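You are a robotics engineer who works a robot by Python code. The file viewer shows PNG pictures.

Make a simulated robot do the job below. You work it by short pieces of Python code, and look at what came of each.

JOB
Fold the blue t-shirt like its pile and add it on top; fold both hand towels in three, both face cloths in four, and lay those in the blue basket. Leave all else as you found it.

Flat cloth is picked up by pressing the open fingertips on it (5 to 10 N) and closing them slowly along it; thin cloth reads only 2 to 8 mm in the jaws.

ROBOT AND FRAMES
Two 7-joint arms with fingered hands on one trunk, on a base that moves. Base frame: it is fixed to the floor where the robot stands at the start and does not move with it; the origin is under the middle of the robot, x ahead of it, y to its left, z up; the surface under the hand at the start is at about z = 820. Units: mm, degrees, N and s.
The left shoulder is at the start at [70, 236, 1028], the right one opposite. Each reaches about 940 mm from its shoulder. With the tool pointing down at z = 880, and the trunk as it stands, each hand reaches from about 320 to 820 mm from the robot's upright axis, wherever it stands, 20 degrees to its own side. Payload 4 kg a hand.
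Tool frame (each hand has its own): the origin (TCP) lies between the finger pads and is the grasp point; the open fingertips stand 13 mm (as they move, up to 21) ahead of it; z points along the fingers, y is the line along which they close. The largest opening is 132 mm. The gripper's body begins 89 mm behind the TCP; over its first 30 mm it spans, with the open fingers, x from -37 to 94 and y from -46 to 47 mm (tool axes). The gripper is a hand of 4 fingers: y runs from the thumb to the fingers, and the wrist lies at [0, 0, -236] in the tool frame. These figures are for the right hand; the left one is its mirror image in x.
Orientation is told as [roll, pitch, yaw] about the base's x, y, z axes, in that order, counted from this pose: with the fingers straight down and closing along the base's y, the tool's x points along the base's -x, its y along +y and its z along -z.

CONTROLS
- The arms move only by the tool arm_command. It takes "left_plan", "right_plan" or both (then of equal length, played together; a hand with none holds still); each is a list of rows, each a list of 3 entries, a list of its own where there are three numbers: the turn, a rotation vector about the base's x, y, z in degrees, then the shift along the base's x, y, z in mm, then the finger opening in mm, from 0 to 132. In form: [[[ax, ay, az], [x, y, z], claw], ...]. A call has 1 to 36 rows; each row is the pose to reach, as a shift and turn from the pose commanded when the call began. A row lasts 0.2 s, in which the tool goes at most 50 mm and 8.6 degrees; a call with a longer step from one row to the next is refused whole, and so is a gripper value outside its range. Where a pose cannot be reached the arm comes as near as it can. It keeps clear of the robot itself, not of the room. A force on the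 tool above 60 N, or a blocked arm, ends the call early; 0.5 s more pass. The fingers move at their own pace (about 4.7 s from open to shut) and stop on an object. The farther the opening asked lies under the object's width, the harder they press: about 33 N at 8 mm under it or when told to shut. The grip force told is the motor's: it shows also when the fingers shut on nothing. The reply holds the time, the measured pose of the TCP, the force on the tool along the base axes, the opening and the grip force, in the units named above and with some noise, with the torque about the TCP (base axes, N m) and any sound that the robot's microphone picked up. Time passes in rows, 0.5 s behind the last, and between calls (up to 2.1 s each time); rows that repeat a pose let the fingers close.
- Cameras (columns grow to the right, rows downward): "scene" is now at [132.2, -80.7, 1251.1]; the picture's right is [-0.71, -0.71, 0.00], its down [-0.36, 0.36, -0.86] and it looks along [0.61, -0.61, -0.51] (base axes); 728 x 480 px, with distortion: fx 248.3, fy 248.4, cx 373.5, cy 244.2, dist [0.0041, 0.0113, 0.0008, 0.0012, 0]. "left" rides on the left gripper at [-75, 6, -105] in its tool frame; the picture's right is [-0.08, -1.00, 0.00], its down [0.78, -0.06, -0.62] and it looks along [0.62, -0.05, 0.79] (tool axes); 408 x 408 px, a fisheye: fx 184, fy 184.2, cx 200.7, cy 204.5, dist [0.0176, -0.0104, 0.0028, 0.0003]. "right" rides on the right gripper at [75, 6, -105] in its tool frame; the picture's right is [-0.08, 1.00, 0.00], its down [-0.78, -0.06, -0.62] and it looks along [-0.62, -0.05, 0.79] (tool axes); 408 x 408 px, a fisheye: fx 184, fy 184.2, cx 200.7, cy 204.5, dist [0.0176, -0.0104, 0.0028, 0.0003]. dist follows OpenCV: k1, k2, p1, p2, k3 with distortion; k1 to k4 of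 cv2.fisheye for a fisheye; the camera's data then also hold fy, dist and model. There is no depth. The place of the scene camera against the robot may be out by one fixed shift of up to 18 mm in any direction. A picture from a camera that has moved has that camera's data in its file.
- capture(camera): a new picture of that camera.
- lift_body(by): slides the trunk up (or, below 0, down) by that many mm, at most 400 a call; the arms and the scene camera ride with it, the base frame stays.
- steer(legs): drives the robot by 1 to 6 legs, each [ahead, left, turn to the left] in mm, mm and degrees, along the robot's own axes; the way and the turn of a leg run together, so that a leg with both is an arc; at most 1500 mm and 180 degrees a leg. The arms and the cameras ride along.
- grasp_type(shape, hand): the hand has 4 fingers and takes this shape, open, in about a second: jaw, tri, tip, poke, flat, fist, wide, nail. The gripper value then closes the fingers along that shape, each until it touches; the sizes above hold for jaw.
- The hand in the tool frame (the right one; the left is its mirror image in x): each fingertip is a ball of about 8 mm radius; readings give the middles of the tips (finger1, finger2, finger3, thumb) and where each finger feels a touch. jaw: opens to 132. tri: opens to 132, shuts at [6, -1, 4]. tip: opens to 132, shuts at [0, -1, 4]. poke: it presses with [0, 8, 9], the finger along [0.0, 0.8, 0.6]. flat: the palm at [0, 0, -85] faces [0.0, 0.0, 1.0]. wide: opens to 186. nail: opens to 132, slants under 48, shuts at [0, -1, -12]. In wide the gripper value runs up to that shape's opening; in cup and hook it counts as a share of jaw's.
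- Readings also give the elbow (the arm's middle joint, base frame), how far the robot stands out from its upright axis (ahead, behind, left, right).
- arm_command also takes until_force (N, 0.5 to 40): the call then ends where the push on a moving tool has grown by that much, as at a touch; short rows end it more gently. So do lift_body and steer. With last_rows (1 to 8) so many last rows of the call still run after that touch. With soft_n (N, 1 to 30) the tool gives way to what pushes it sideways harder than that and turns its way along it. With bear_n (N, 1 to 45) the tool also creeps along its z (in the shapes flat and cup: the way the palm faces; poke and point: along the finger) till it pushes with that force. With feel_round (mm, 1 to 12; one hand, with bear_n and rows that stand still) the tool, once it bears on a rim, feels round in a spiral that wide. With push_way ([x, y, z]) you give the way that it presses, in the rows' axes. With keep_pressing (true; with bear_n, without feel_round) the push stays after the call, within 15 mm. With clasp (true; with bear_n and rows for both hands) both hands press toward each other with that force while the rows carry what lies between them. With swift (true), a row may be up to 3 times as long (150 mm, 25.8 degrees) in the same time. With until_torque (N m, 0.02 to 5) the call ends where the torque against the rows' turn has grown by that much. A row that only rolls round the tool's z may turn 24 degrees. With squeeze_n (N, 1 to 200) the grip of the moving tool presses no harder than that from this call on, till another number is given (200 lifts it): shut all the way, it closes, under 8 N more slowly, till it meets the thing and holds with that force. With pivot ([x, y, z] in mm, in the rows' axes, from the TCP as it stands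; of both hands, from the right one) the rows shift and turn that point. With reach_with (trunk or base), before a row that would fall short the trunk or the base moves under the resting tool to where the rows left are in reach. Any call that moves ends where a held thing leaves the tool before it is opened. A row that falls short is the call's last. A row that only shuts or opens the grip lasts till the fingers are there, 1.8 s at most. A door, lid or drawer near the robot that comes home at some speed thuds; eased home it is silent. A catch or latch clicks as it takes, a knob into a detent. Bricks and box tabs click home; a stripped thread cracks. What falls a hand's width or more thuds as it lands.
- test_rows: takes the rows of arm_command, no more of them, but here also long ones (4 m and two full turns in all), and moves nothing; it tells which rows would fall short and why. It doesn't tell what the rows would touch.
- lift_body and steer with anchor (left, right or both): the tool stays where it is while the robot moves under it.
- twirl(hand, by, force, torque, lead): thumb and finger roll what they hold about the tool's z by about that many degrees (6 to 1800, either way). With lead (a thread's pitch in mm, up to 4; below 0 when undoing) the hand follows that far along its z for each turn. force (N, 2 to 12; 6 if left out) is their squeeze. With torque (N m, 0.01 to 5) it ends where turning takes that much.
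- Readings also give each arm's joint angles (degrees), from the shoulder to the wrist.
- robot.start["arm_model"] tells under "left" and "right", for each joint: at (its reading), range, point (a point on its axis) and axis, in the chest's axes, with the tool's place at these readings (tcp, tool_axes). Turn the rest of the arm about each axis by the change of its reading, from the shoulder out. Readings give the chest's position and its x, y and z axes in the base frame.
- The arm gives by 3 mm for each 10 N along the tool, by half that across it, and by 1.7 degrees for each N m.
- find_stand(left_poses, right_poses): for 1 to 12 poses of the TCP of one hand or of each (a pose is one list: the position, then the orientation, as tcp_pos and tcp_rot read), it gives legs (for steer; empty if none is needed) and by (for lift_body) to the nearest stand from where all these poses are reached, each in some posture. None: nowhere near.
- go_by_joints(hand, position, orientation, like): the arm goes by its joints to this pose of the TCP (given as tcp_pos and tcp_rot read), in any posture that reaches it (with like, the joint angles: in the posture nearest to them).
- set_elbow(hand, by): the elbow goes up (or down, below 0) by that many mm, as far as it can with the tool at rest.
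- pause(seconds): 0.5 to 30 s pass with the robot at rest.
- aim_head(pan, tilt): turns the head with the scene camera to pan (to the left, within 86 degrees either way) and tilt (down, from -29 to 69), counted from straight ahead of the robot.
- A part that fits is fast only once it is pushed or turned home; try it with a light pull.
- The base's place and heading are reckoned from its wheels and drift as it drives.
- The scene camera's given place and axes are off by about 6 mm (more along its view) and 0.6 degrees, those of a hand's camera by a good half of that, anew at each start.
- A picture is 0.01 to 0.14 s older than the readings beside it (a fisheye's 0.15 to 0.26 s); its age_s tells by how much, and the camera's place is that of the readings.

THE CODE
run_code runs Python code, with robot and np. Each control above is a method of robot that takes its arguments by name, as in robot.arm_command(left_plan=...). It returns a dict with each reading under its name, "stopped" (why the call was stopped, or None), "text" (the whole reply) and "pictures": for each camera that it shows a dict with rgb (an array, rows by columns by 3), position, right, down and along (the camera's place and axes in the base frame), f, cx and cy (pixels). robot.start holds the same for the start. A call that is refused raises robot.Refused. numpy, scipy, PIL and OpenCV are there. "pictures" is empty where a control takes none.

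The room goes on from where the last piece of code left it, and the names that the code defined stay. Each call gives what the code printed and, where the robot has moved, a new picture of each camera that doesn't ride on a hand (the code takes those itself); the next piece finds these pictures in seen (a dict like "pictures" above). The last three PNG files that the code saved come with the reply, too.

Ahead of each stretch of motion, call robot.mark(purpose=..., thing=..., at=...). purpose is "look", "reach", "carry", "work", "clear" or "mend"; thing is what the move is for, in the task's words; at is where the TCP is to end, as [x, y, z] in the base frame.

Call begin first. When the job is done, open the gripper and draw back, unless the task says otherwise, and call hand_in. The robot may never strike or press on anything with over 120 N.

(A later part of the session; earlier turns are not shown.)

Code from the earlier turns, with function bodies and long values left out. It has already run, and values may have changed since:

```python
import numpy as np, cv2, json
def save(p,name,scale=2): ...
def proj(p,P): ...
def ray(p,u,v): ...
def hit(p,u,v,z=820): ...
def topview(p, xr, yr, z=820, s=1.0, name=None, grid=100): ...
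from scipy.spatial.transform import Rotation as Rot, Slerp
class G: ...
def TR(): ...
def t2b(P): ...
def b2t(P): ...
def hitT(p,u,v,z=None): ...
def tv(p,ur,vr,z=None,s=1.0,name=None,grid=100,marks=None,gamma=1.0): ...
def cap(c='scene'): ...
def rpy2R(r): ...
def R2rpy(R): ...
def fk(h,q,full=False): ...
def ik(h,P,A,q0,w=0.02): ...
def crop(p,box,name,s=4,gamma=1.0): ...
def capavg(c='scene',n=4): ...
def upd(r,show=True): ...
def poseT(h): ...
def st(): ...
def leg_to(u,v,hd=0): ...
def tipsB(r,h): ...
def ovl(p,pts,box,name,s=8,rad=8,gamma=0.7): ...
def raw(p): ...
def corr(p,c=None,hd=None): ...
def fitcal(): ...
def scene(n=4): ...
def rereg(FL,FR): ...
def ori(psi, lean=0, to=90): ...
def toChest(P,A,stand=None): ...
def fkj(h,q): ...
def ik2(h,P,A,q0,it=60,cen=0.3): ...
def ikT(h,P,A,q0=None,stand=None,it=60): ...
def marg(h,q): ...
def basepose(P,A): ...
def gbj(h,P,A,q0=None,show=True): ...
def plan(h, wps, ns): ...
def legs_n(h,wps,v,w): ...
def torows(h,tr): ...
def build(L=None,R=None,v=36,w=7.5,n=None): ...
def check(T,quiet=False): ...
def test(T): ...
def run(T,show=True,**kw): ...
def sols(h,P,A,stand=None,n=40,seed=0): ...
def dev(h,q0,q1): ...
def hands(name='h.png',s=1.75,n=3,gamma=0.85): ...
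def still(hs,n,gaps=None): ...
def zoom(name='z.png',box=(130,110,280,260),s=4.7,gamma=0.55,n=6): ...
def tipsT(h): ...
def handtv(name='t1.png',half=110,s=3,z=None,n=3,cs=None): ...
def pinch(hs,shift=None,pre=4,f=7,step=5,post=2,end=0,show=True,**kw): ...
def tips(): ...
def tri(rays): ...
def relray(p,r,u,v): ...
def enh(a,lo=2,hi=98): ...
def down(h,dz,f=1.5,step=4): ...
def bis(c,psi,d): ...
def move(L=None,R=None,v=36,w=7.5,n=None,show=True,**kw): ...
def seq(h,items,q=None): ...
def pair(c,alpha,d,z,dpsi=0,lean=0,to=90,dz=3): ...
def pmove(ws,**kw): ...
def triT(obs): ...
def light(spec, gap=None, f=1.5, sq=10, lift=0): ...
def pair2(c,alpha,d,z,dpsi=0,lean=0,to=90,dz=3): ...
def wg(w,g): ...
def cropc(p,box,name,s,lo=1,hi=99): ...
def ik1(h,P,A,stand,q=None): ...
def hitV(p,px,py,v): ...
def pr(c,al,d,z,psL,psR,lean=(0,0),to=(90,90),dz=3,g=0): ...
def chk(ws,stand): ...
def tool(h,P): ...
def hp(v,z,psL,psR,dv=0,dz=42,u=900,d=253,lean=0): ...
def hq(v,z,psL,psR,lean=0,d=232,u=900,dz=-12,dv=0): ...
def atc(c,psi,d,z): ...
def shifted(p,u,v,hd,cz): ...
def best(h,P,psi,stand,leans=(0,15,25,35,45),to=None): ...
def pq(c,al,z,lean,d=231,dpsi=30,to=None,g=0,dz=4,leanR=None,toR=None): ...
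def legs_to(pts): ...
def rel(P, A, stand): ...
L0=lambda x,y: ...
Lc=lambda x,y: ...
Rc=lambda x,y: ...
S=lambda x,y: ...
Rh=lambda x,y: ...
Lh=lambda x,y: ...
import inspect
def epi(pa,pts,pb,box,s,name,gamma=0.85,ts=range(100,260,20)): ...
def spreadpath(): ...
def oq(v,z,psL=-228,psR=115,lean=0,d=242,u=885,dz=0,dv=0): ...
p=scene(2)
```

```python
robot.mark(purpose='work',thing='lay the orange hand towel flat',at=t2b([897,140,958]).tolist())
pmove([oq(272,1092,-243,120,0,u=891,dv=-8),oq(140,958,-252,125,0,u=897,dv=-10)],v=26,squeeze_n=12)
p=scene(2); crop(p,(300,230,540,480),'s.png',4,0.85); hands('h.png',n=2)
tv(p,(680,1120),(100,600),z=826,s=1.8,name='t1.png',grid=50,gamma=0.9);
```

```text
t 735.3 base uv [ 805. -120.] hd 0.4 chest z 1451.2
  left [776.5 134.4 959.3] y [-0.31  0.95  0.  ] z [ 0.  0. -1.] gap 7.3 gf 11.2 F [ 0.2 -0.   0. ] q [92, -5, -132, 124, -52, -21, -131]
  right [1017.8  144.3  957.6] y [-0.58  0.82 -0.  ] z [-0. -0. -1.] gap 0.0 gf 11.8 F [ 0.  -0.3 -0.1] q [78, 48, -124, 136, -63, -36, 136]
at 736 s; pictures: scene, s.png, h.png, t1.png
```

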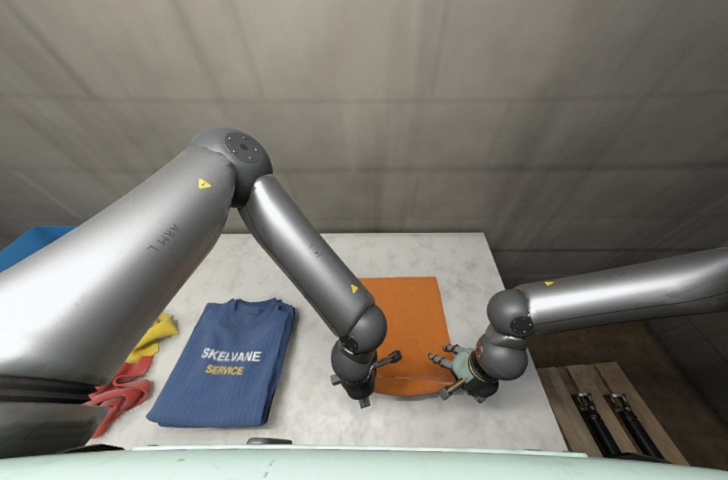

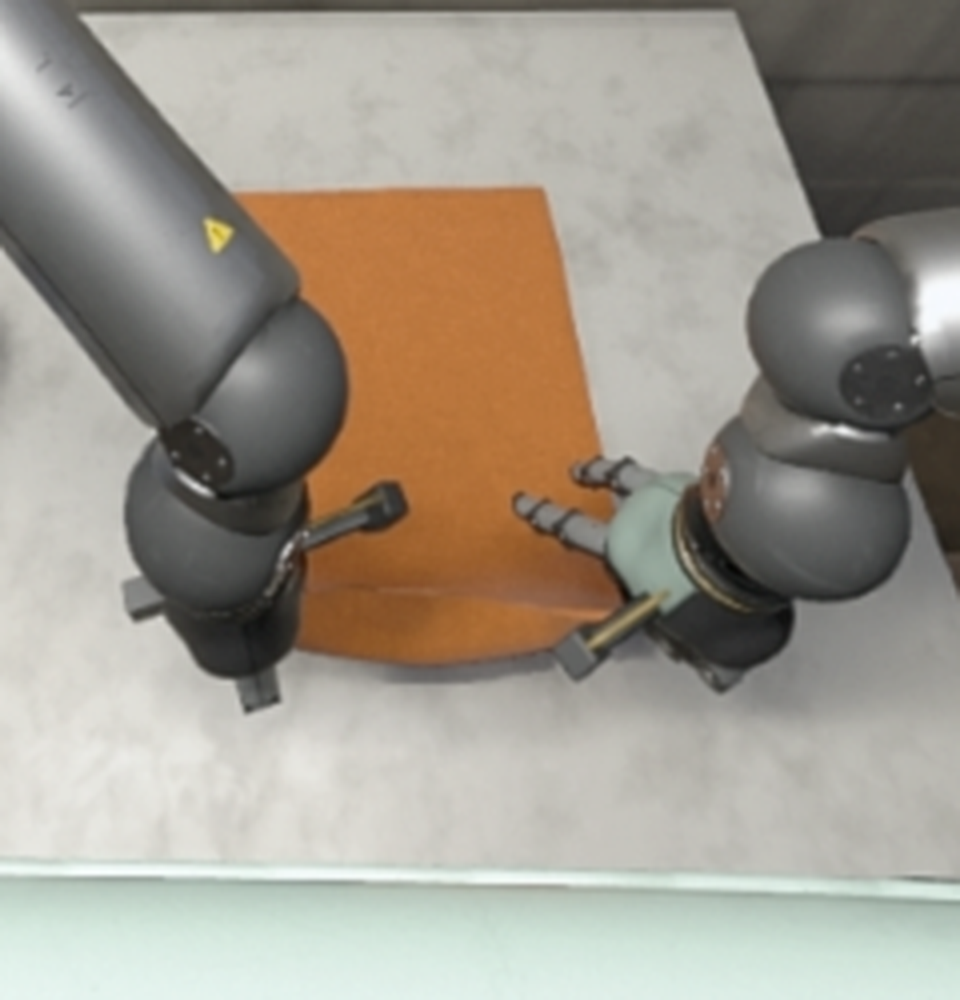

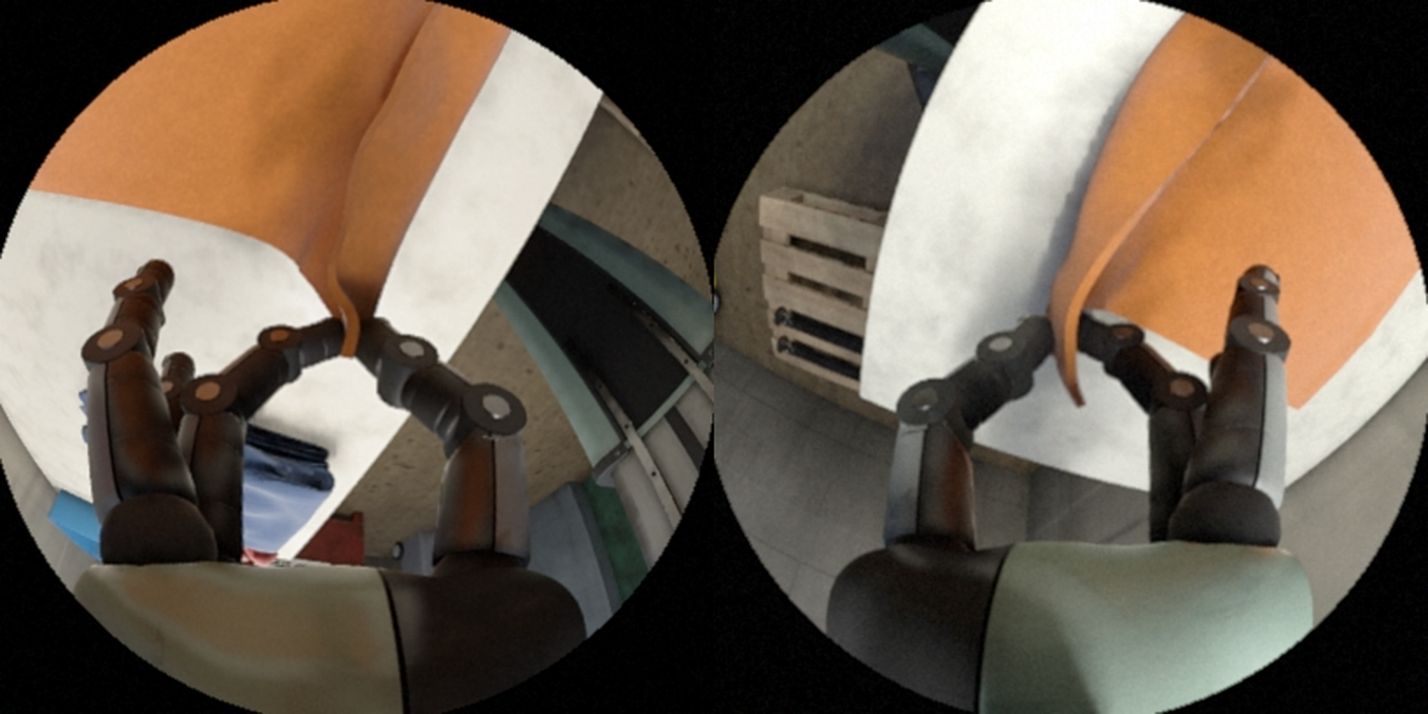

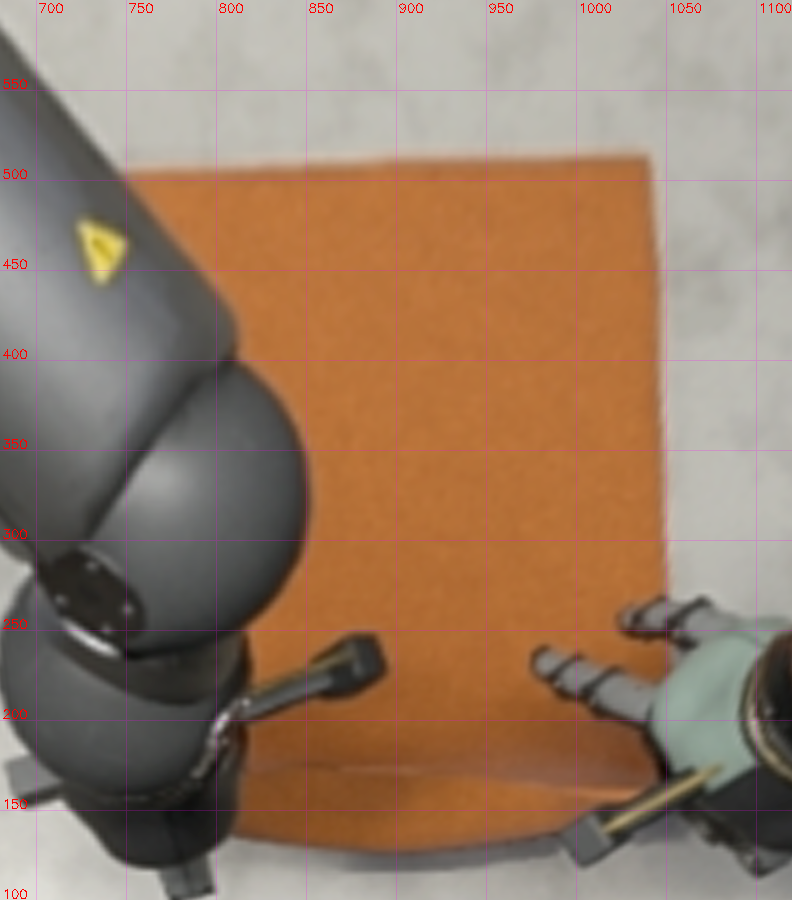

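```python
handtv('t1.png',half=150,s=2.4,z=826,cs=[(800,230),(1000,230)])
print(hitT(G.L,270/1.75,246/1.75,826).round(),hitT(G.L,32/1.75,191/1.75,826).round(), hitT(G.R,(1298-714)/1.75,409/1.75,826).round())
```

```text
[751. 191. 826.] [745. 455. 826.] [1028.  516.  826.]
at 739 s; pictures: t1.png
```

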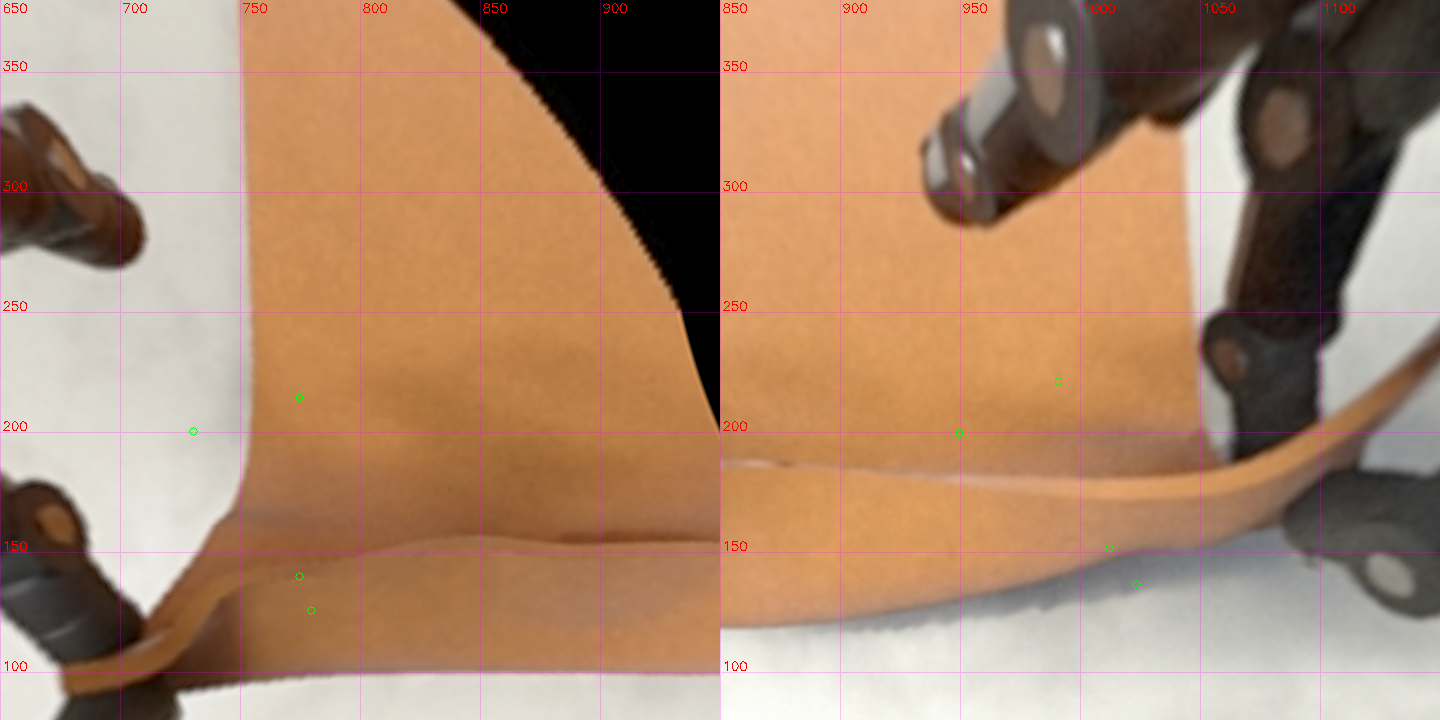

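```python
robot.mark(purpose='work',thing='fold the first third of the orange hand towel',at=t2b([891,322,858]).tolist())
pmove([oq(205,963,-250,122,0,u=895,dv=-10),oq(272,921,-247,118,0,u=892,dv=-8),oq(322,860,-244,114,0,u=890,dv=-6,dz=-4)],v=24,squeeze_n=12)
p=scene(2); crop(p,(300,230,540,480),'s.png',4,0.85); hands('h.png',n=2)
tv(p,(680,1120),(100,600),z=832,s=1.8,name='t1.png',grid=50,gamma=0.9);
```

```text
t 741.3 base uv [ 805. -120.] hd 0.4 chest z 1452.7
  left [768.8 318.9 856.9] y [-0.44  0.9   0.01] z [ 0.    0.01 -1.  ] gap 6.6 gf 11.9 F [-0.   0.1  0.1] q [81, 2, -136, 86, -43, -6, -159]
  right [1010.8  325.9  861.8] y [-0.41  0.91  0.  ] z [ 0.    0.01 -1.  ] gap 0.0 gf 11.5 F [ 0.2 -0.3 -0.2] q [72, 36, -118, 95, -52, -18, 122]
at 742 s; pictures: scene, s.png, h.png, t1.png
```

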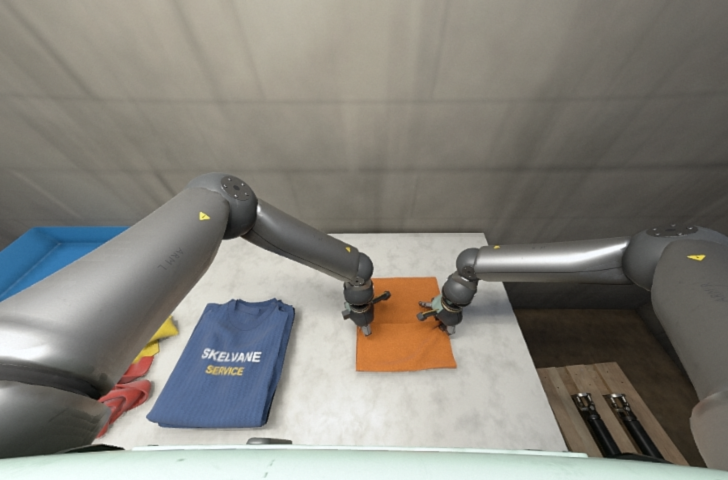

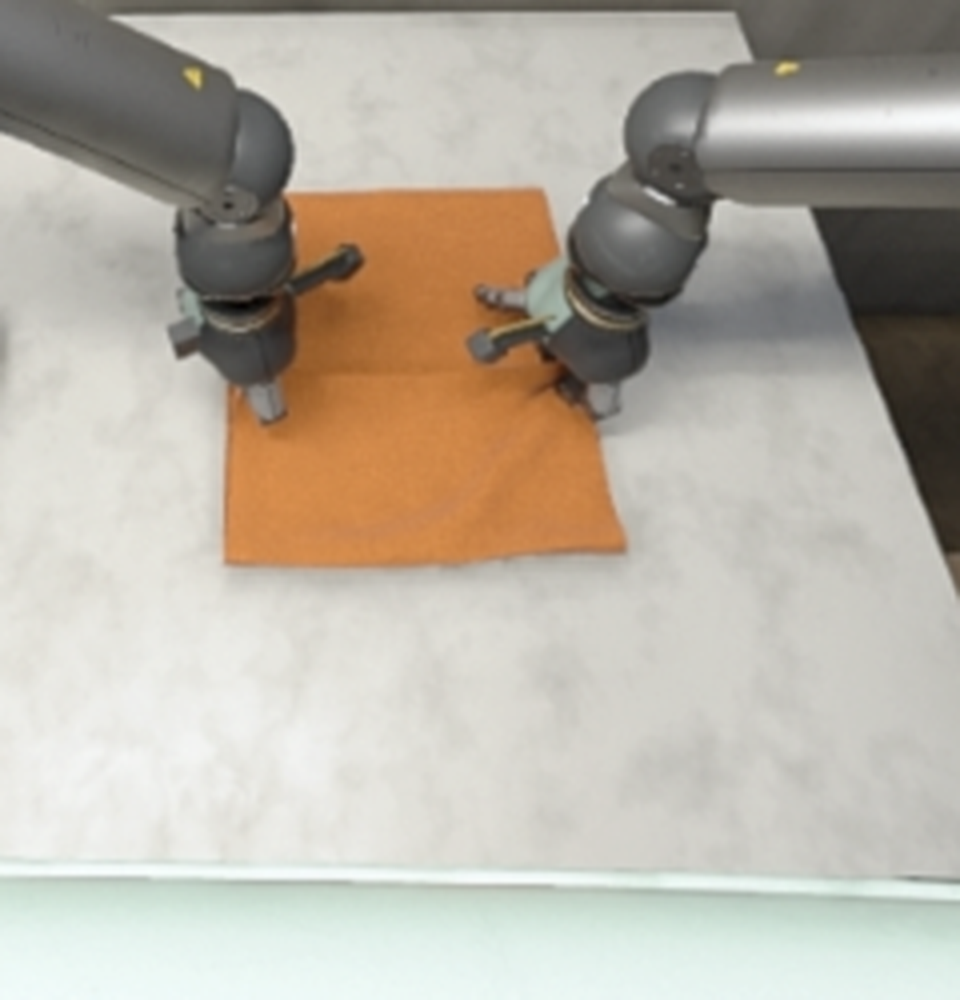

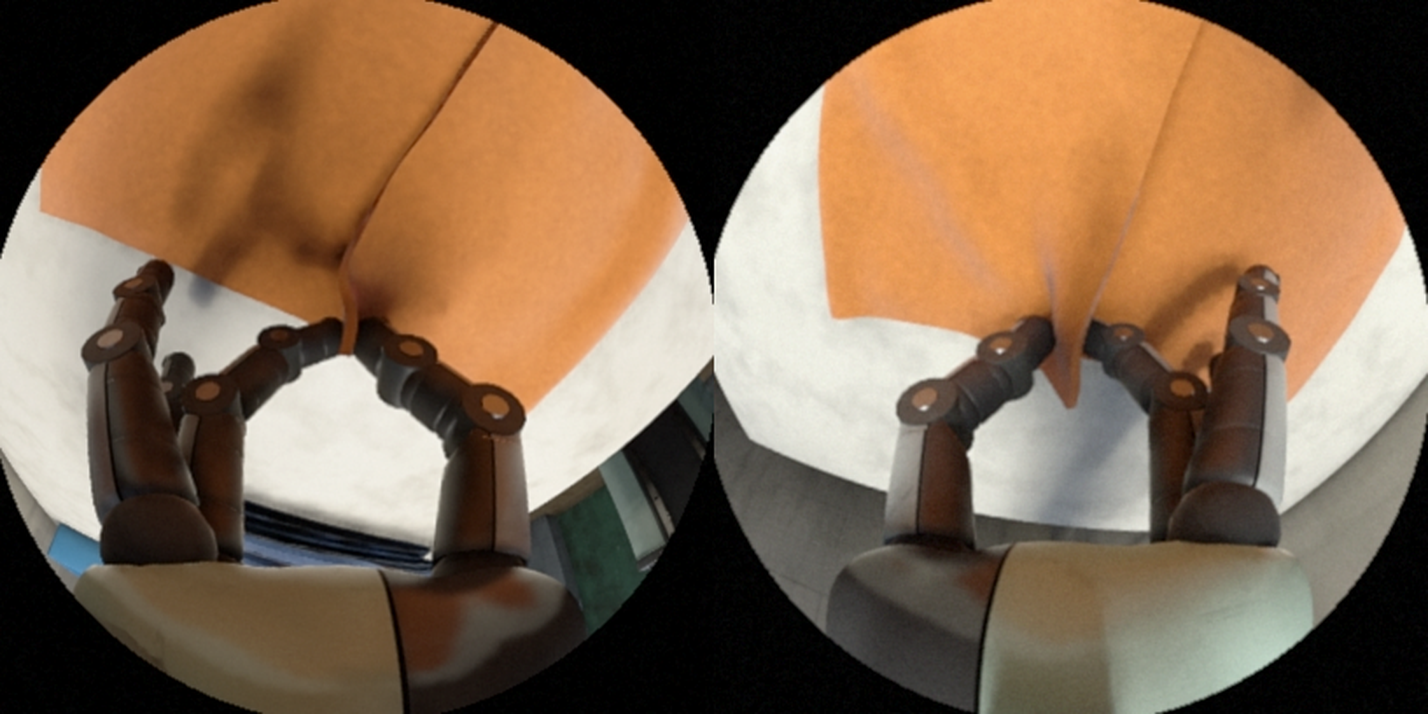

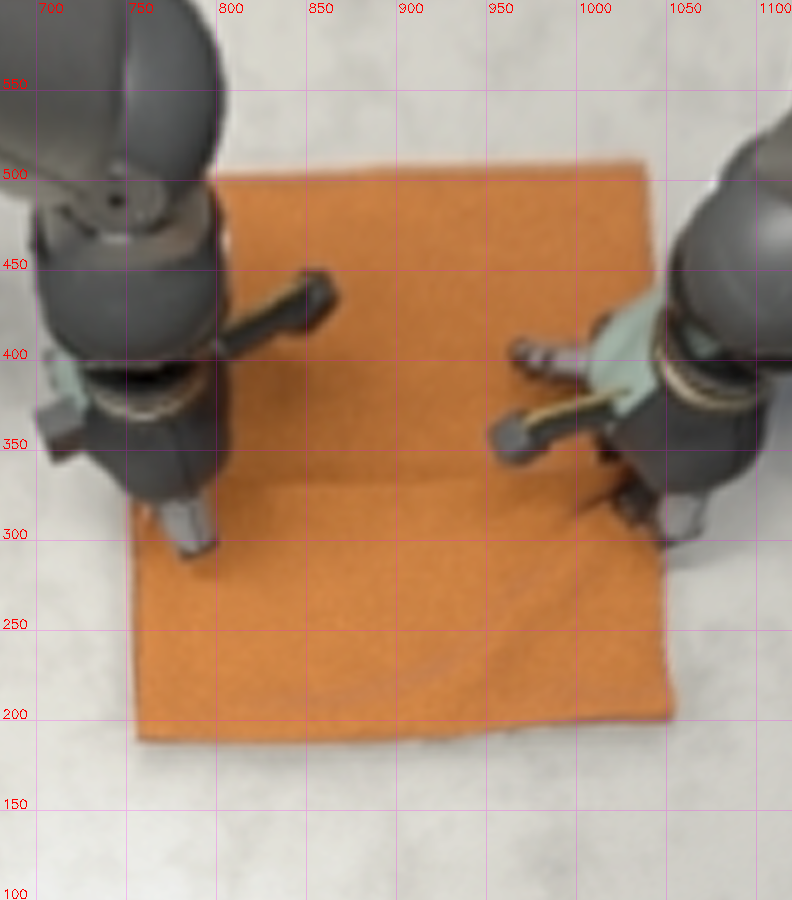

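```python
def og(w,g): return tuple((a,b,g) for a,b,c in w)
robot.mark(purpose='clear',thing='first third of the orange hand towel',at=t2b([890,375,885]).tolist())
pmove([og(oq(328,856,-244,114,0,u=890,dv=-8,dz=-4),0),og(oq(334,855,-244,114,0,u=890,dv=-8,dz=-4),18),og(oq(352,858,-244,114,0,u=890,dv=-8,dz=-4),26),og(oq(375,880,-240,116,0,u=890,dv=-8,dz=-4),34)],n=9,show=False)
cL=np.array([747,509.]); cR=np.array([1031,518.])
robot.mark(purpose='reach',thing='far corners of the orange hand towel',at=t2b([*atc(cL,-43,34,885)]).tolist())
move(L=[((768,410,915),ori(-190,0),40),((768,445,915),ori(-120,0),44),(atc(cL,-43,34,885),ori(-43,3,-43),46)],
     R=[((1010,415,915),ori(145,0),40),((1010,450,915),ori(185,0),44),(atc(cR,227,34,888),ori(227,3,227),46)],v=30,w=20 if False else 8)
p=scene(2); tv(p,(680,1120),(100,600),z=830,s=1.8,name='t1.png',grid=50,gamma=0.9); handtv('t2.png',half=110,s=3,z=826)
```

```text
Traceback (most recent call last):
  File "code219", line 6, in <module>
    move(L=[((768,410,915),ori(-190,0),40),((768,445,915),ori(-120,0),44),(atc(cL,-43,34,885),ori(-43,3,-43),46)],
    ~~~~^^^^^^^^^^^^^^^^^^^^^^^^^^^^^^^^^^^^^^^^^^^^^^^^^^^^^^^^^^^^^^^^^^^^^^^^^^^^^^^^^^^^^^^^^^^^^^^^^^^^^^^^^^
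  File "code42", line 5, in move
    if 'short' in r['text']: raise RuntimeError('not moved: '+r['text'][:600])
                             ^^^^^^^^^^^^^^^^^^^^^^^^^^^^^^^^^^^^^^^^^^^^^^^^^
RuntimeError: not moved: left hand would fall short: row 24, 25, 26 (row 24: joint 3, 7 at its end (1 is at the shoulder); short by 4.0 mm and 167.0 degrees; another posture of the arm reaches the last pose; with reach_with the robot looks for a place from which the rows are in reach)
left fingertips at the last pose, as now bent (base frame): [[626.0, -1029.0, 903.0], [705.0, -1016.0, 882.0], [647.0, -1070.0, 903.0], [751.0, -994.0, 880.0]]
right fingertips at the last pose, as now bent (base frame): [[585.0, -1145.0, 906.0], [639.0, -1204.0, 884.0], [626.0, -1125.0, 906.0], [661.0, -1250.0, 883.0]]
at 750 s; pictures: scene
```

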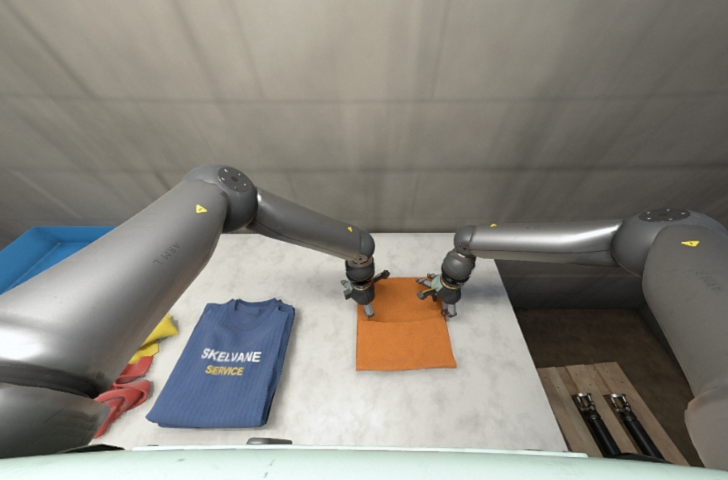

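```python
st()
p=scene(3); tv(p,(680,1120),(100,600),z=830,s=1.8,name='t1.png',grid=50,gamma=0.9);
```

```text
t 750.4 base uv [ 805. -120.] hd 0.4 chest z 1451.8
  left [768.3 371.1 877.8] y [-0.5   0.87 -0.  ] z [-0.   -0.01 -1.  ] gap 32.3 gf 0.0 F [ 0.  -0.1  0. ] q [84, 1, -134, 78, -45, 2, -160]
  right [1011.4  378.7  882.2] y [-0.44  0.9  -0.01] z [-0.   -0.01 -1.  ] gap 30.8 gf 0.0 F [ 0.2 -0.5 -0.2] q [76, 34, -116, 87, -55, -10, 118]
at 750 s; pictures: t1.png
```

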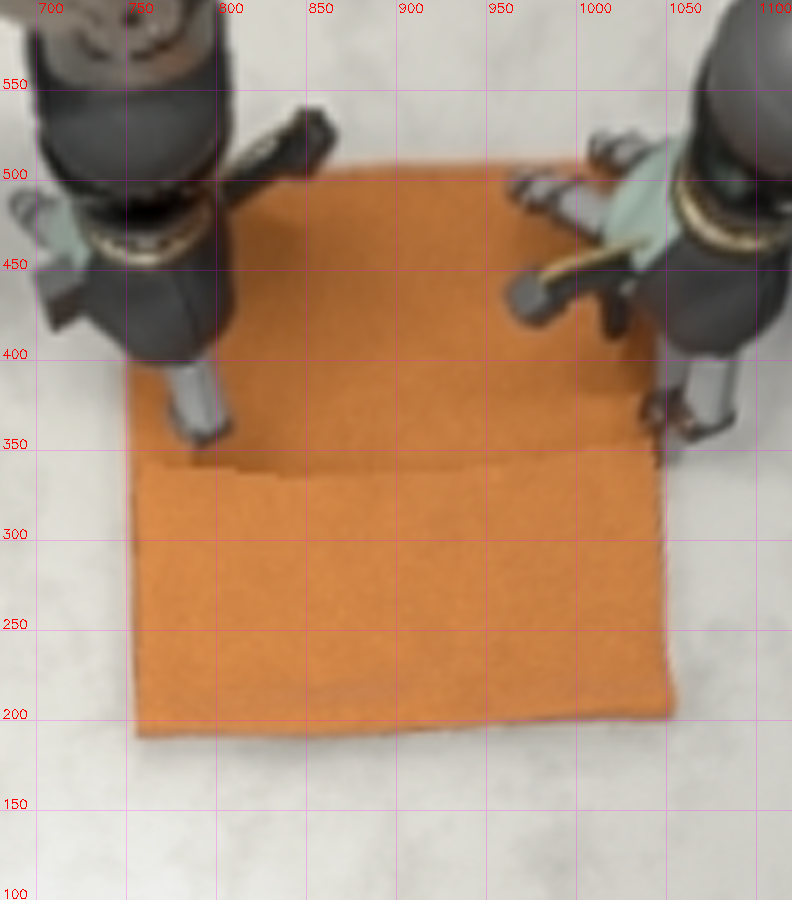

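```python
def torows(h,tr):
    P0,A0=poseT(h); T=TR(); out=[]; prev=np.zeros(3)
    for P,A,g in tr:
        rv=Rot.from_matrix(A@A0.T).as_rotvec(); a=np.linalg.norm(rv)
        if a>1e-6:
            alt=rv*(1-2*np.pi/a)
            if np.linalg.norm(alt-prev)<np.linalg.norm(rv-prev): rv=alt
        prev=rv
        out.append([np.round(np.degrees(T@rv),2).tolist(),np.round(T@(P-P0),1).tolist(),round(float(g),1)])
    return out
cL=np.array([747,509.]); cR=np.array([1031,518.])
robot.mark(purpose='reach',thing='far corners of the orange hand towel',at=t2b([*atc(cL,-43,34,885)]).tolist())
L=[((768,410,910),ori(-185,0),40),((768,448,908),ori(-115,0),44),(atc(cL,-43,34,885),ori(-43,3,-43),46)]
R=[((1010,415,912),ori(148,0),40),((1010,455,910),ori(187,0),44),(atc(cR,227,34,888),ori(227,3,227),46)]
try:
    move(L=L,R=R,v=30,w=8)
except RuntimeError as e:
    print(e); move(L=L[:2],R=R[:2],v=30,w=8,show=False); move(L=L[2:],R=R[2:],v=30,w=8)
handtv('t2.png',half=110,s=3,z=826)
```

```text
t 756.5 base uv [ 805. -120.] hd 0.4 chest z 1452.1
  left [773.2 488.7 883.3] y [ 0.73 -0.68  0.05] z [ 0.03 -0.04 -1.  ] gap 43.8 gf 0.1 F [0.2 0.1 0.1] q [66, -14, -96, 10, -68, -2, -19]
  right [1006.7  493.3  887.8] y [-0.68 -0.73  0.06] z [-0.04 -0.04 -1.  ] gap 46.0 gf 0.0 F [ 0.5 -0.7 -0.2] q [79, 18, -125, 55, -51, 14, -2]
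at 757 s; pictures: scene, t2.png
```

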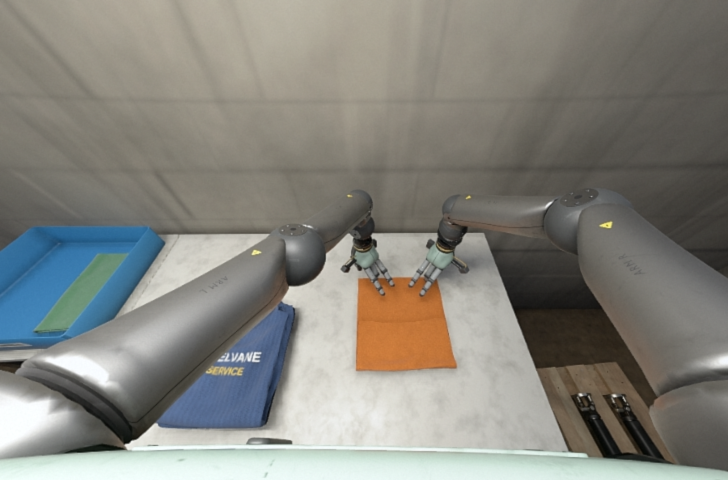

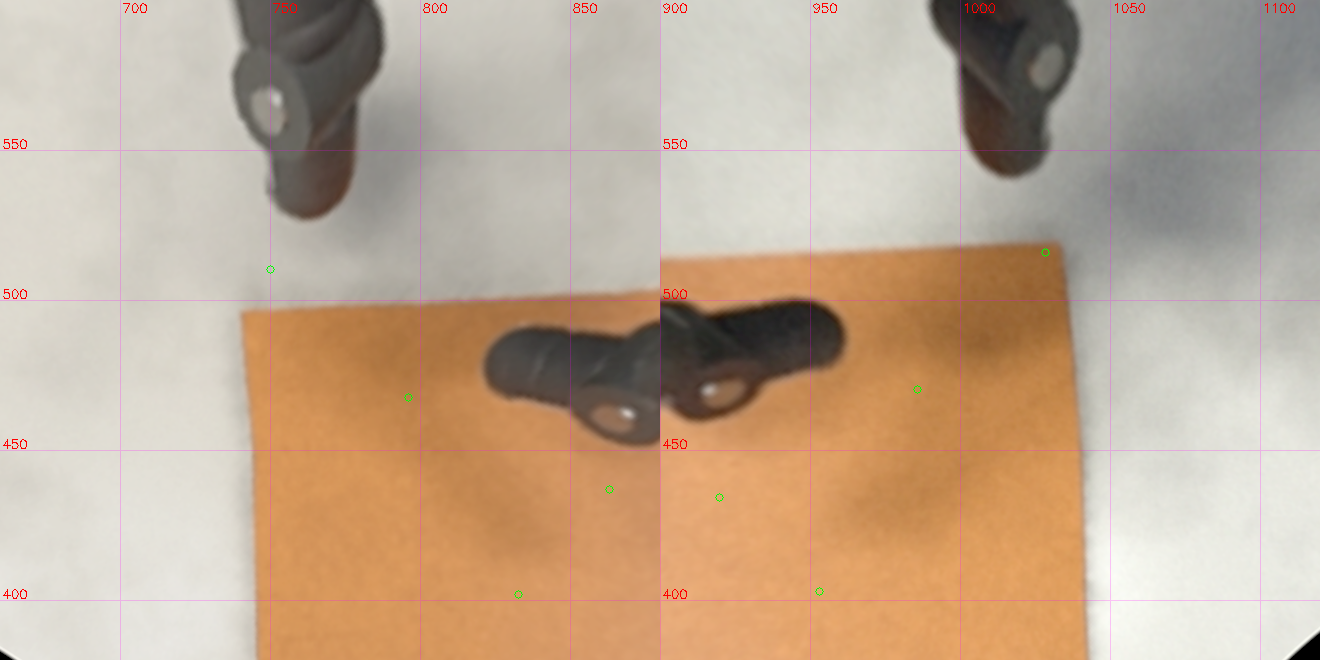

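```python
cL=np.array([741,496.]); cR=np.array([1033,519.])
robot.mark(purpose='reach',thing='far corners of the orange hand towel',at=t2b([*atc(cL,-43,42,836)]).tolist())
upd(robot.lift_body(by=-70,anchor='both'),False)
move(L=[(atc(cL,-43,42,862),ori(-43,3,-43),46),(atc(cL,-43,42,843),ori(-43,3,-43),46)],R=[(atc(cR,227,42,865),ori(227,3,227),46),(atc(cR,227,42,846),ori(227,3,227),46)],v=18)
handtv('t2.png',half=80,s=4,z=826)
```

```text
Traceback (most recent call last):
  File "code222", line 4, in <module>
    move(L=[(atc(cL,-43,42,862),ori(-43,3,-43),46),(atc(cL,-43,42,843),ori(-43,3,-43),46)],R=[(atc(cR,227,42,865),ori(227,3,227),46),(atc(cR,227,42,846),ori(227,3,227),46)],v=18)
    ~~~~^^^^^^^^^^^^^^^^^^^^^^^^^^^^^^^^^^^^^^^^^^^^^^^^^^^^^^^^^^^^^^^^^^^^^^^^^^^^^^^^^^^^^^^^^^^^^^^^^^^^^^^^^^^^^^^^^^^^^^^^^^^^^^^^^^^^^^^^^^^^^^^^^^^^^^^^^^^^^^^^^^^^^^^^^^
  File "code42", line 5, in move
    if 'short' in r['text']: raise RuntimeError('not moved: '+r['text'][:600])
                             ^^^^^^^^^^^^^^^^^^^^^^^^^^^^^^^^^^^^^^^^^^^^^^^^^
RuntimeError: not moved: left hand would fall short: row 1, 2, 3, 4 (row 1: joint 4 at its end (1 is at the shoulder); short by 15.0 mm and 0.0 degrees; another posture of the arm reaches the last pose; with reach_with the robot looks for a place from which the rows are in reach)
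left fingertips at the last pose, as now bent (base frame): [[606.0, -1019.0, 862.0], [680.0, -1009.0, 841.0], [627.0, -1060.0, 862.0], [737.0, -981.0, 838.0]]
right fingertips at the last pose, as now bent (base frame): [[582.0, -1140.0, 863.0], [633.0, -1194.0, 843.0], [623.0, -1120.0, 863.0], [660.0, -1251.0, 841.0]]
at 758 s; pictures: scene
```

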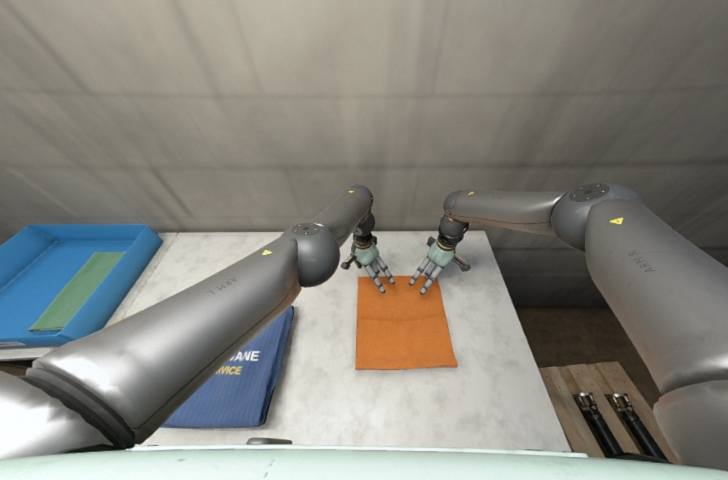

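```python
st(); print(G.r['text'][:300]); print(G.r['stopped'])
for h in ('left','right'): print([j['range'] for j in robot.start['arm_model'][h]['joints']] if 'joints' in robot.start['arm_model'][h] else robot.start['arm_model'][h])
```

```text
t 758.4 base uv [ 805. -120.] hd 0.4 chest z 1440.1
  left [774.2 490.2 884.3] y [ 0.73 -0.68  0.05] z [ 0.03 -0.04 -1.  ] gap 43.8 gf 0.2 F [ 0.1 -0.2 -0.1] q [66, -18, -94, 1, -69, -2, -24]
  right [1007.3  493.2  888.2] y [-0.68 -0.73  0.06] z [-0.04 -0.04 -1.  ] gap 46.0 gf 0.0 F [ 0.4 -0.5 -0.3] q [80, 19, -124, 58, -52, 14, -1]
time_s: 758.4
left_tcp_pos: [731.3, -1008.0, 884.3]
left_tcp_rot: [3.0, -0.5, 116.0]
left_force: [-0.2, 0.0, -0.1]
left_wrist_torque: [0.0, -0.03, 0.0]
left_finger_gap: 43.8
left_gripper_force: 0.2
left_shape: tip
left_fingertips: [[-23.1, 103.5, -11.8], [0.2, 31.0, 4.6], [23.2, 102.1, -12.3], [0.0,
None
{'at': [152.68, -4.37, -124.51, 77.35, -71.4, 69.18, -106.74], 'range': [[-66.0, 170.0], [-23.0, 147.0], [-147.0, 147.0], [2.0, 144.0], [-84.0, 84.0], [-115.0, 115.0], [-172.0, 172.0]], 'point': [[66.8, 163.9, 0.2], [66.8, 237.1, 0.1], [114.2, 229.3, 92.6], [239.7, 185.3, 298.5], [408.3, -40.6, 296.8], [478.4, -19.2, 268.8], [478.4, -19.3, 213.8]], 'axis': [[0.0, -1.0, 0.0016], [-0.8899, 0.0007, 0.4561], [-0.4548, 0.0748, -0.8874], [0.753, 0.5643, -0.3384], [-0.3397, -0.107, -0.9344], [-0.2939, 0.9558, -0.0027], [-0.0001, 0.0028, 1.0]], 'slides': [False, False, False, False, False, False, False], 'tcp': [478.4, -19.8, 32.5], 'tool_axes': [[-1.0, -0.0062, -0.0001], [-0.0062, 1.0, -0.0028], [0.0001, -0.0028, -1.0]]}
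{'at': [-21.77, 146.37, 19.7, 81.91, -84.25, 52.08, 15.86], 'range': [[-66.0, 170.0], [-23.0, 147.0], [-147.0, 147.0], [2.0, 144.0], [-84.0, 84.0], [-115.0, 115.0], [-172.0, 172.0]], 'point': [[66.8, -160.6, 0.7], [66.8, -233.9, 0.9], [98.8, -291.5, 81.6], [202.9, -417.1, 264.6], [482.2, -379.5, 272.0], [499.4, -439.2, 224.0], [499.4, -439.5, 169.0]], 'axis': [[0.0, -1.0, 0.0016], [-0.9298, 0.0006, 0.368], [0.3064, -0.5527, 0.775], [-0.1215, 0.7848, 0.6077], [0.1704, -0.5866, 0.7917], [0.9608, 0.2774, -0.0013], [0.0001, -0.0048, -1.0]], 'slides': [False, False, False, False, False, False, False], 'tcp': [499.4, -440.4, -12.3], 'tool_axes': [[-1.0, -0.0043, 0.0], [-0.0043, 1.0, -0.0048], [0.0001, -0.0048, -1.0]]}
at 758 s; pictures: none, as the robot has not moved
```

```python
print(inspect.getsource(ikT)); 
import types
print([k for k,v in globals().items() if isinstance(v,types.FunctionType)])
q0=np.array(G.r['left_joint angles'])
Pt=np.array(atc(cL,-43,42,885)); At=ori(-43,3,-43)
e,m,q1=ik1('left',Pt,At,(805,-120,0.4,1440),q=np.array([78,-8,-115,50,-60,10,-10.])); print(e,m,q1.round())
```

```text
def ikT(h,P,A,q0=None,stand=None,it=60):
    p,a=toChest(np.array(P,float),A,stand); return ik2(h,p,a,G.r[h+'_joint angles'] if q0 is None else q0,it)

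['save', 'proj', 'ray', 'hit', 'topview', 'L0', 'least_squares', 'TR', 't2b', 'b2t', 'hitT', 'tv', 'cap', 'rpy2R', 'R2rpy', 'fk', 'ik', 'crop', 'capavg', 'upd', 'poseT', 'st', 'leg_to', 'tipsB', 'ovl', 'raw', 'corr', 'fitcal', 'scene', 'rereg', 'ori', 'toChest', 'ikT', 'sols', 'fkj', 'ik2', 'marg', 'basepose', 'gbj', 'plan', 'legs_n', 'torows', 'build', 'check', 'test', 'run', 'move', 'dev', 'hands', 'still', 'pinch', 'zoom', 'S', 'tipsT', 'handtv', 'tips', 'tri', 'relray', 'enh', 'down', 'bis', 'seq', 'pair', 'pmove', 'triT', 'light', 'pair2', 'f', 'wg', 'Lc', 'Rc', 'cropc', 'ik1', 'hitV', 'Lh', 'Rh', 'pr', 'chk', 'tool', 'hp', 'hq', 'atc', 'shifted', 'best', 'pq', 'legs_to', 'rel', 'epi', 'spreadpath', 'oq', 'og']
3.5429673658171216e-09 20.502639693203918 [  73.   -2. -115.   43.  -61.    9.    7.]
at 758 s; pictures: none, as the robot has not moved
```

```python
for t in np.linspace(0,1,6):
    o=fkj('left',q0+(q1-q0)*t); print(np.round(o[0],1))
```

```text
[ 601.1   23.6 -550.7]
[ 618.7   17.6 -543.2]
[ 625.4   13.9 -539.9]
[ 621.6   13.9 -541. ]
[ 607.8   18.7 -546.4]
[ 584.6   29.2 -555. ]
at 758 s; pictures: none, as the robot has not moved
```

```python
robot.mark(purpose='mend',thing='bend the stretched left elbow above the towel corner',at=t2b(Pt).tolist())
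gbj('left',Pt,At,q0=q1)
robot.mark(purpose='reach',thing='far corners of the orange hand towel',at=t2b([*atc(cL,-43,42,843)]).tolist())
upd(robot.lift_body(by=-30),True)
move(L=[(atc(cL,-43,42,843),ori(-43,3,-43),46)],R=[(atc(cR,227,42,846),ori(227,3,227),46)],v=10)
handtv('t2.png',half=80,s=4,z=826)
```

```text
like [  74.   -1. -115.   46.  -61.    8.    9.] 0.0 0.0
t 760.3 base uv [ 805. -120.] hd 0.4 chest z 1439.0
  left [772.  468.1 884.2] y [ 0.73 -0.68  0.05] z [ 0.04 -0.04 -1.  ] gap 43.8 gf 0.0 F [ 0.4 -0.1 -0.1] q [74, -1, -113, 47, -62, 6, 8]
  right [1006.7  493.3  888. ] y [-0.68 -0.73  0.06] z [-0.04 -0.04 -1.  ] gap 46.0 gf 0.0 F [ 0.5 -0.4 -0.2] q [80, 19, -124, 58, -52, 14, -1]
t 761.3 base uv [ 805. -120.] hd 0.4 chest z 1409.5
  left [771.8 467.6 855.1] y [ 0.73 -0.68  0.05] z [ 0.04 -0.04 -1.  ] gap 43.8 gf 0.0 F [ 0.3 -0.1 -0.2] q [74, -1, -113, 47, -62, 6, 8]
  right [1007.4  492.7  858.4] y [-0.68 -0.73  0.06] z [-0.04 -0.04 -1.  ] gap 46.0 gf 0.1 F [ 0.2 -0.7 -0.1] q [80, 19, -124, 58, -52, 14, -1]
t 762.8 base uv [ 805. -120.] hd 0.4 chest z 1409.5
  left [771.7 466.5 842.2] y [ 0.73 -0.68  0.05] z [ 0.04 -0.04 -1.  ] gap 43.8 gf 0.1 F [0.1 0.  0.1] q [72, -2, -114, 44, -60, 6, 7]
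  right [1004.4  488.9  845.7] y [-0.68 -0.73  0.05] z [-0.04 -0.04 -1.  ] gap 46.0 gf 0.0 F [ 0.1 -0.5 -0.1] q [79, 18, -125, 57, -52, 13, -1]
at 763 s; pictures: scene, t2.png
```

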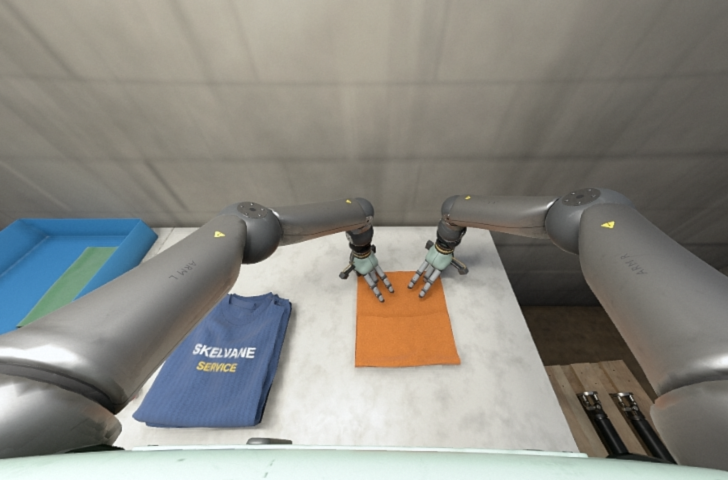

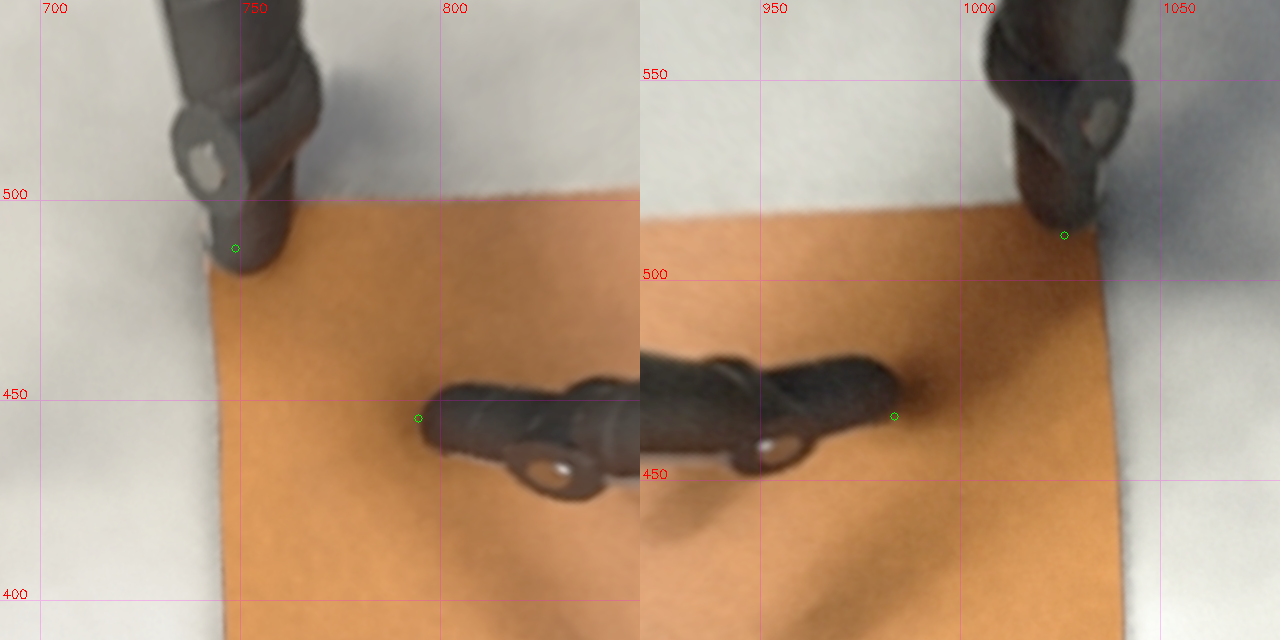

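```python
pinch(['left','right'],pre=4,f=5,squeeze_n=10)
PL,AL=poseT('left'); PR,AR=poseT('right')
robot.mark(purpose='work',thing='fold the far third of the orange hand towel',at=t2b([896,242,862]).tolist())
def fw(dv,z,k=0): return ((PL[0]-dv*0.034,PL[1]+dv,z),AL,0),((PR[0]-dv*0.036,PR[1]+dv,z+3),AR,0)
pmove([fw(-8,855),fw(-28,883)],v=16)
hands('h.png',n=1)
```

```text
STOPPED: stopped in row 6 (right hand): the held thing left the tool; the commanded pose is now the measured one
t 765.0 base uv [ 805. -120.] hd 0.4 chest z 1409.5
  left [771.6 465.9 834.3] y [ 0.73 -0.68  0.05] z [ 0.04 -0.03 -1.  ] gap 22.0 gf 9.6 F [-0.2  0.5  0.1] q [71, -3, -115, 42, -60, 7, 6]
  right [1002.1  489.2  838.4] y [-0.68 -0.73  0.05] z [-0.03 -0.04 -1.  ] gap 36.3 gf 0.1 F [-0.6 -1.6  6.3] q [78, 17, -125, 55, -51, 13, -1]
   > stopped in row 6 (right hand): the held thing left the tool; the commanded pose is now the measured one
t 766.7 base uv [ 805. -120.] hd 0.4 chest z 1409.6
  left [772.4 438.7 883.5] y [ 0.73 -0.68  0.05] z [ 0.03 -0.03 -1.  ] gap 0.0 gf 2.9 F [0.2 0.2 0. ] q [76, 6, -109, 63, -65, 0, 15]
  right [1004.2  460.5  884.4] y [-0.68 -0.73  0.05] z [-0.03 -0.04 -1.  ] gap 0.0 gf 4.5 F [ 0.2 -0.6 -0.2] q [84, 25, -122, 72, -55, 7, 3]
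at 767 s; pictures: scene, h.png
```

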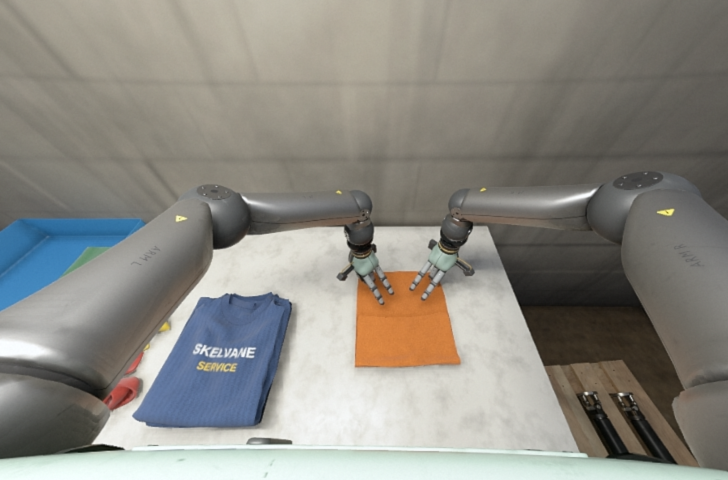

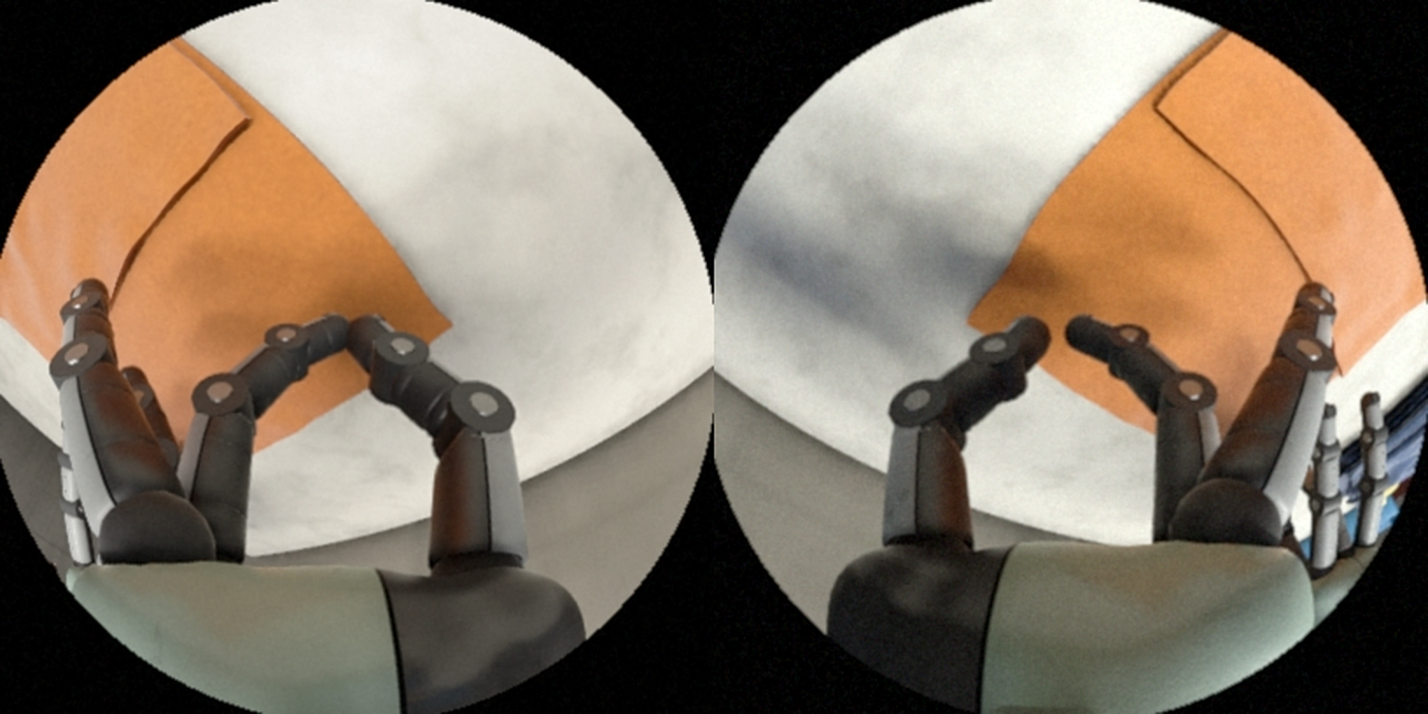

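```python
def pinch2(hs,pre=4,f=5,sq=10,step=5,post=2):
    r=pinch(hs,pre=pre,f=f,step=step,post=post,squeeze_n=sq,show=False)
    for k in range(3):
        if not r['stopped']: break
        print('stopped:',r['stopped'],[r[h+'_finger_gap'] for h in hs])
        for h in hs: G.gap[h]=max(r[h+'_finger_gap'],5)
        r=pinch(hs,pre=0,f=f,step=step,post=post,squeeze_n=sq,show=False)
    st(); return r
robot.mark(purpose='mend',thing='pinch the far corners of the orange hand towel again',at=t2b([*atc(cL,-43,42,836)]).tolist())
move(L=[(atc(cL,-43,46,866),ori(-43,3,-43),40),(atc(cL,-43,42,843),ori(-43,3,-43),47)],R=[(atc(cR,227,46,869),ori(227,3,227),40),(atc(cR,227,42,846),ori(227,3,227),46)],n=5)
handtv('t2.png',half=80,s=4,z=826)
```

```text
t 769.2 base uv [ 805. -120.] hd 0.4 chest z 1409.6
  left [772.6 466.9 842.6] y [ 0.73 -0.68  0.05] z [ 0.04 -0.04 -1.  ] gap 44.4 gf 0.0 F [0.2 0.1 0.1] q [72, -2, -113, 44, -61, 6, 6]
  right [1004.8  488.7  845.3] y [-0.68 -0.73  0.05] z [-0.04 -0.04 -1.  ] gap 43.3 gf 0.1 F [ 0.3 -0.3 -0.2] q [78, 18, -124, 56, -52, 13, -2]
at 769 s; pictures: scene, t2.png
```

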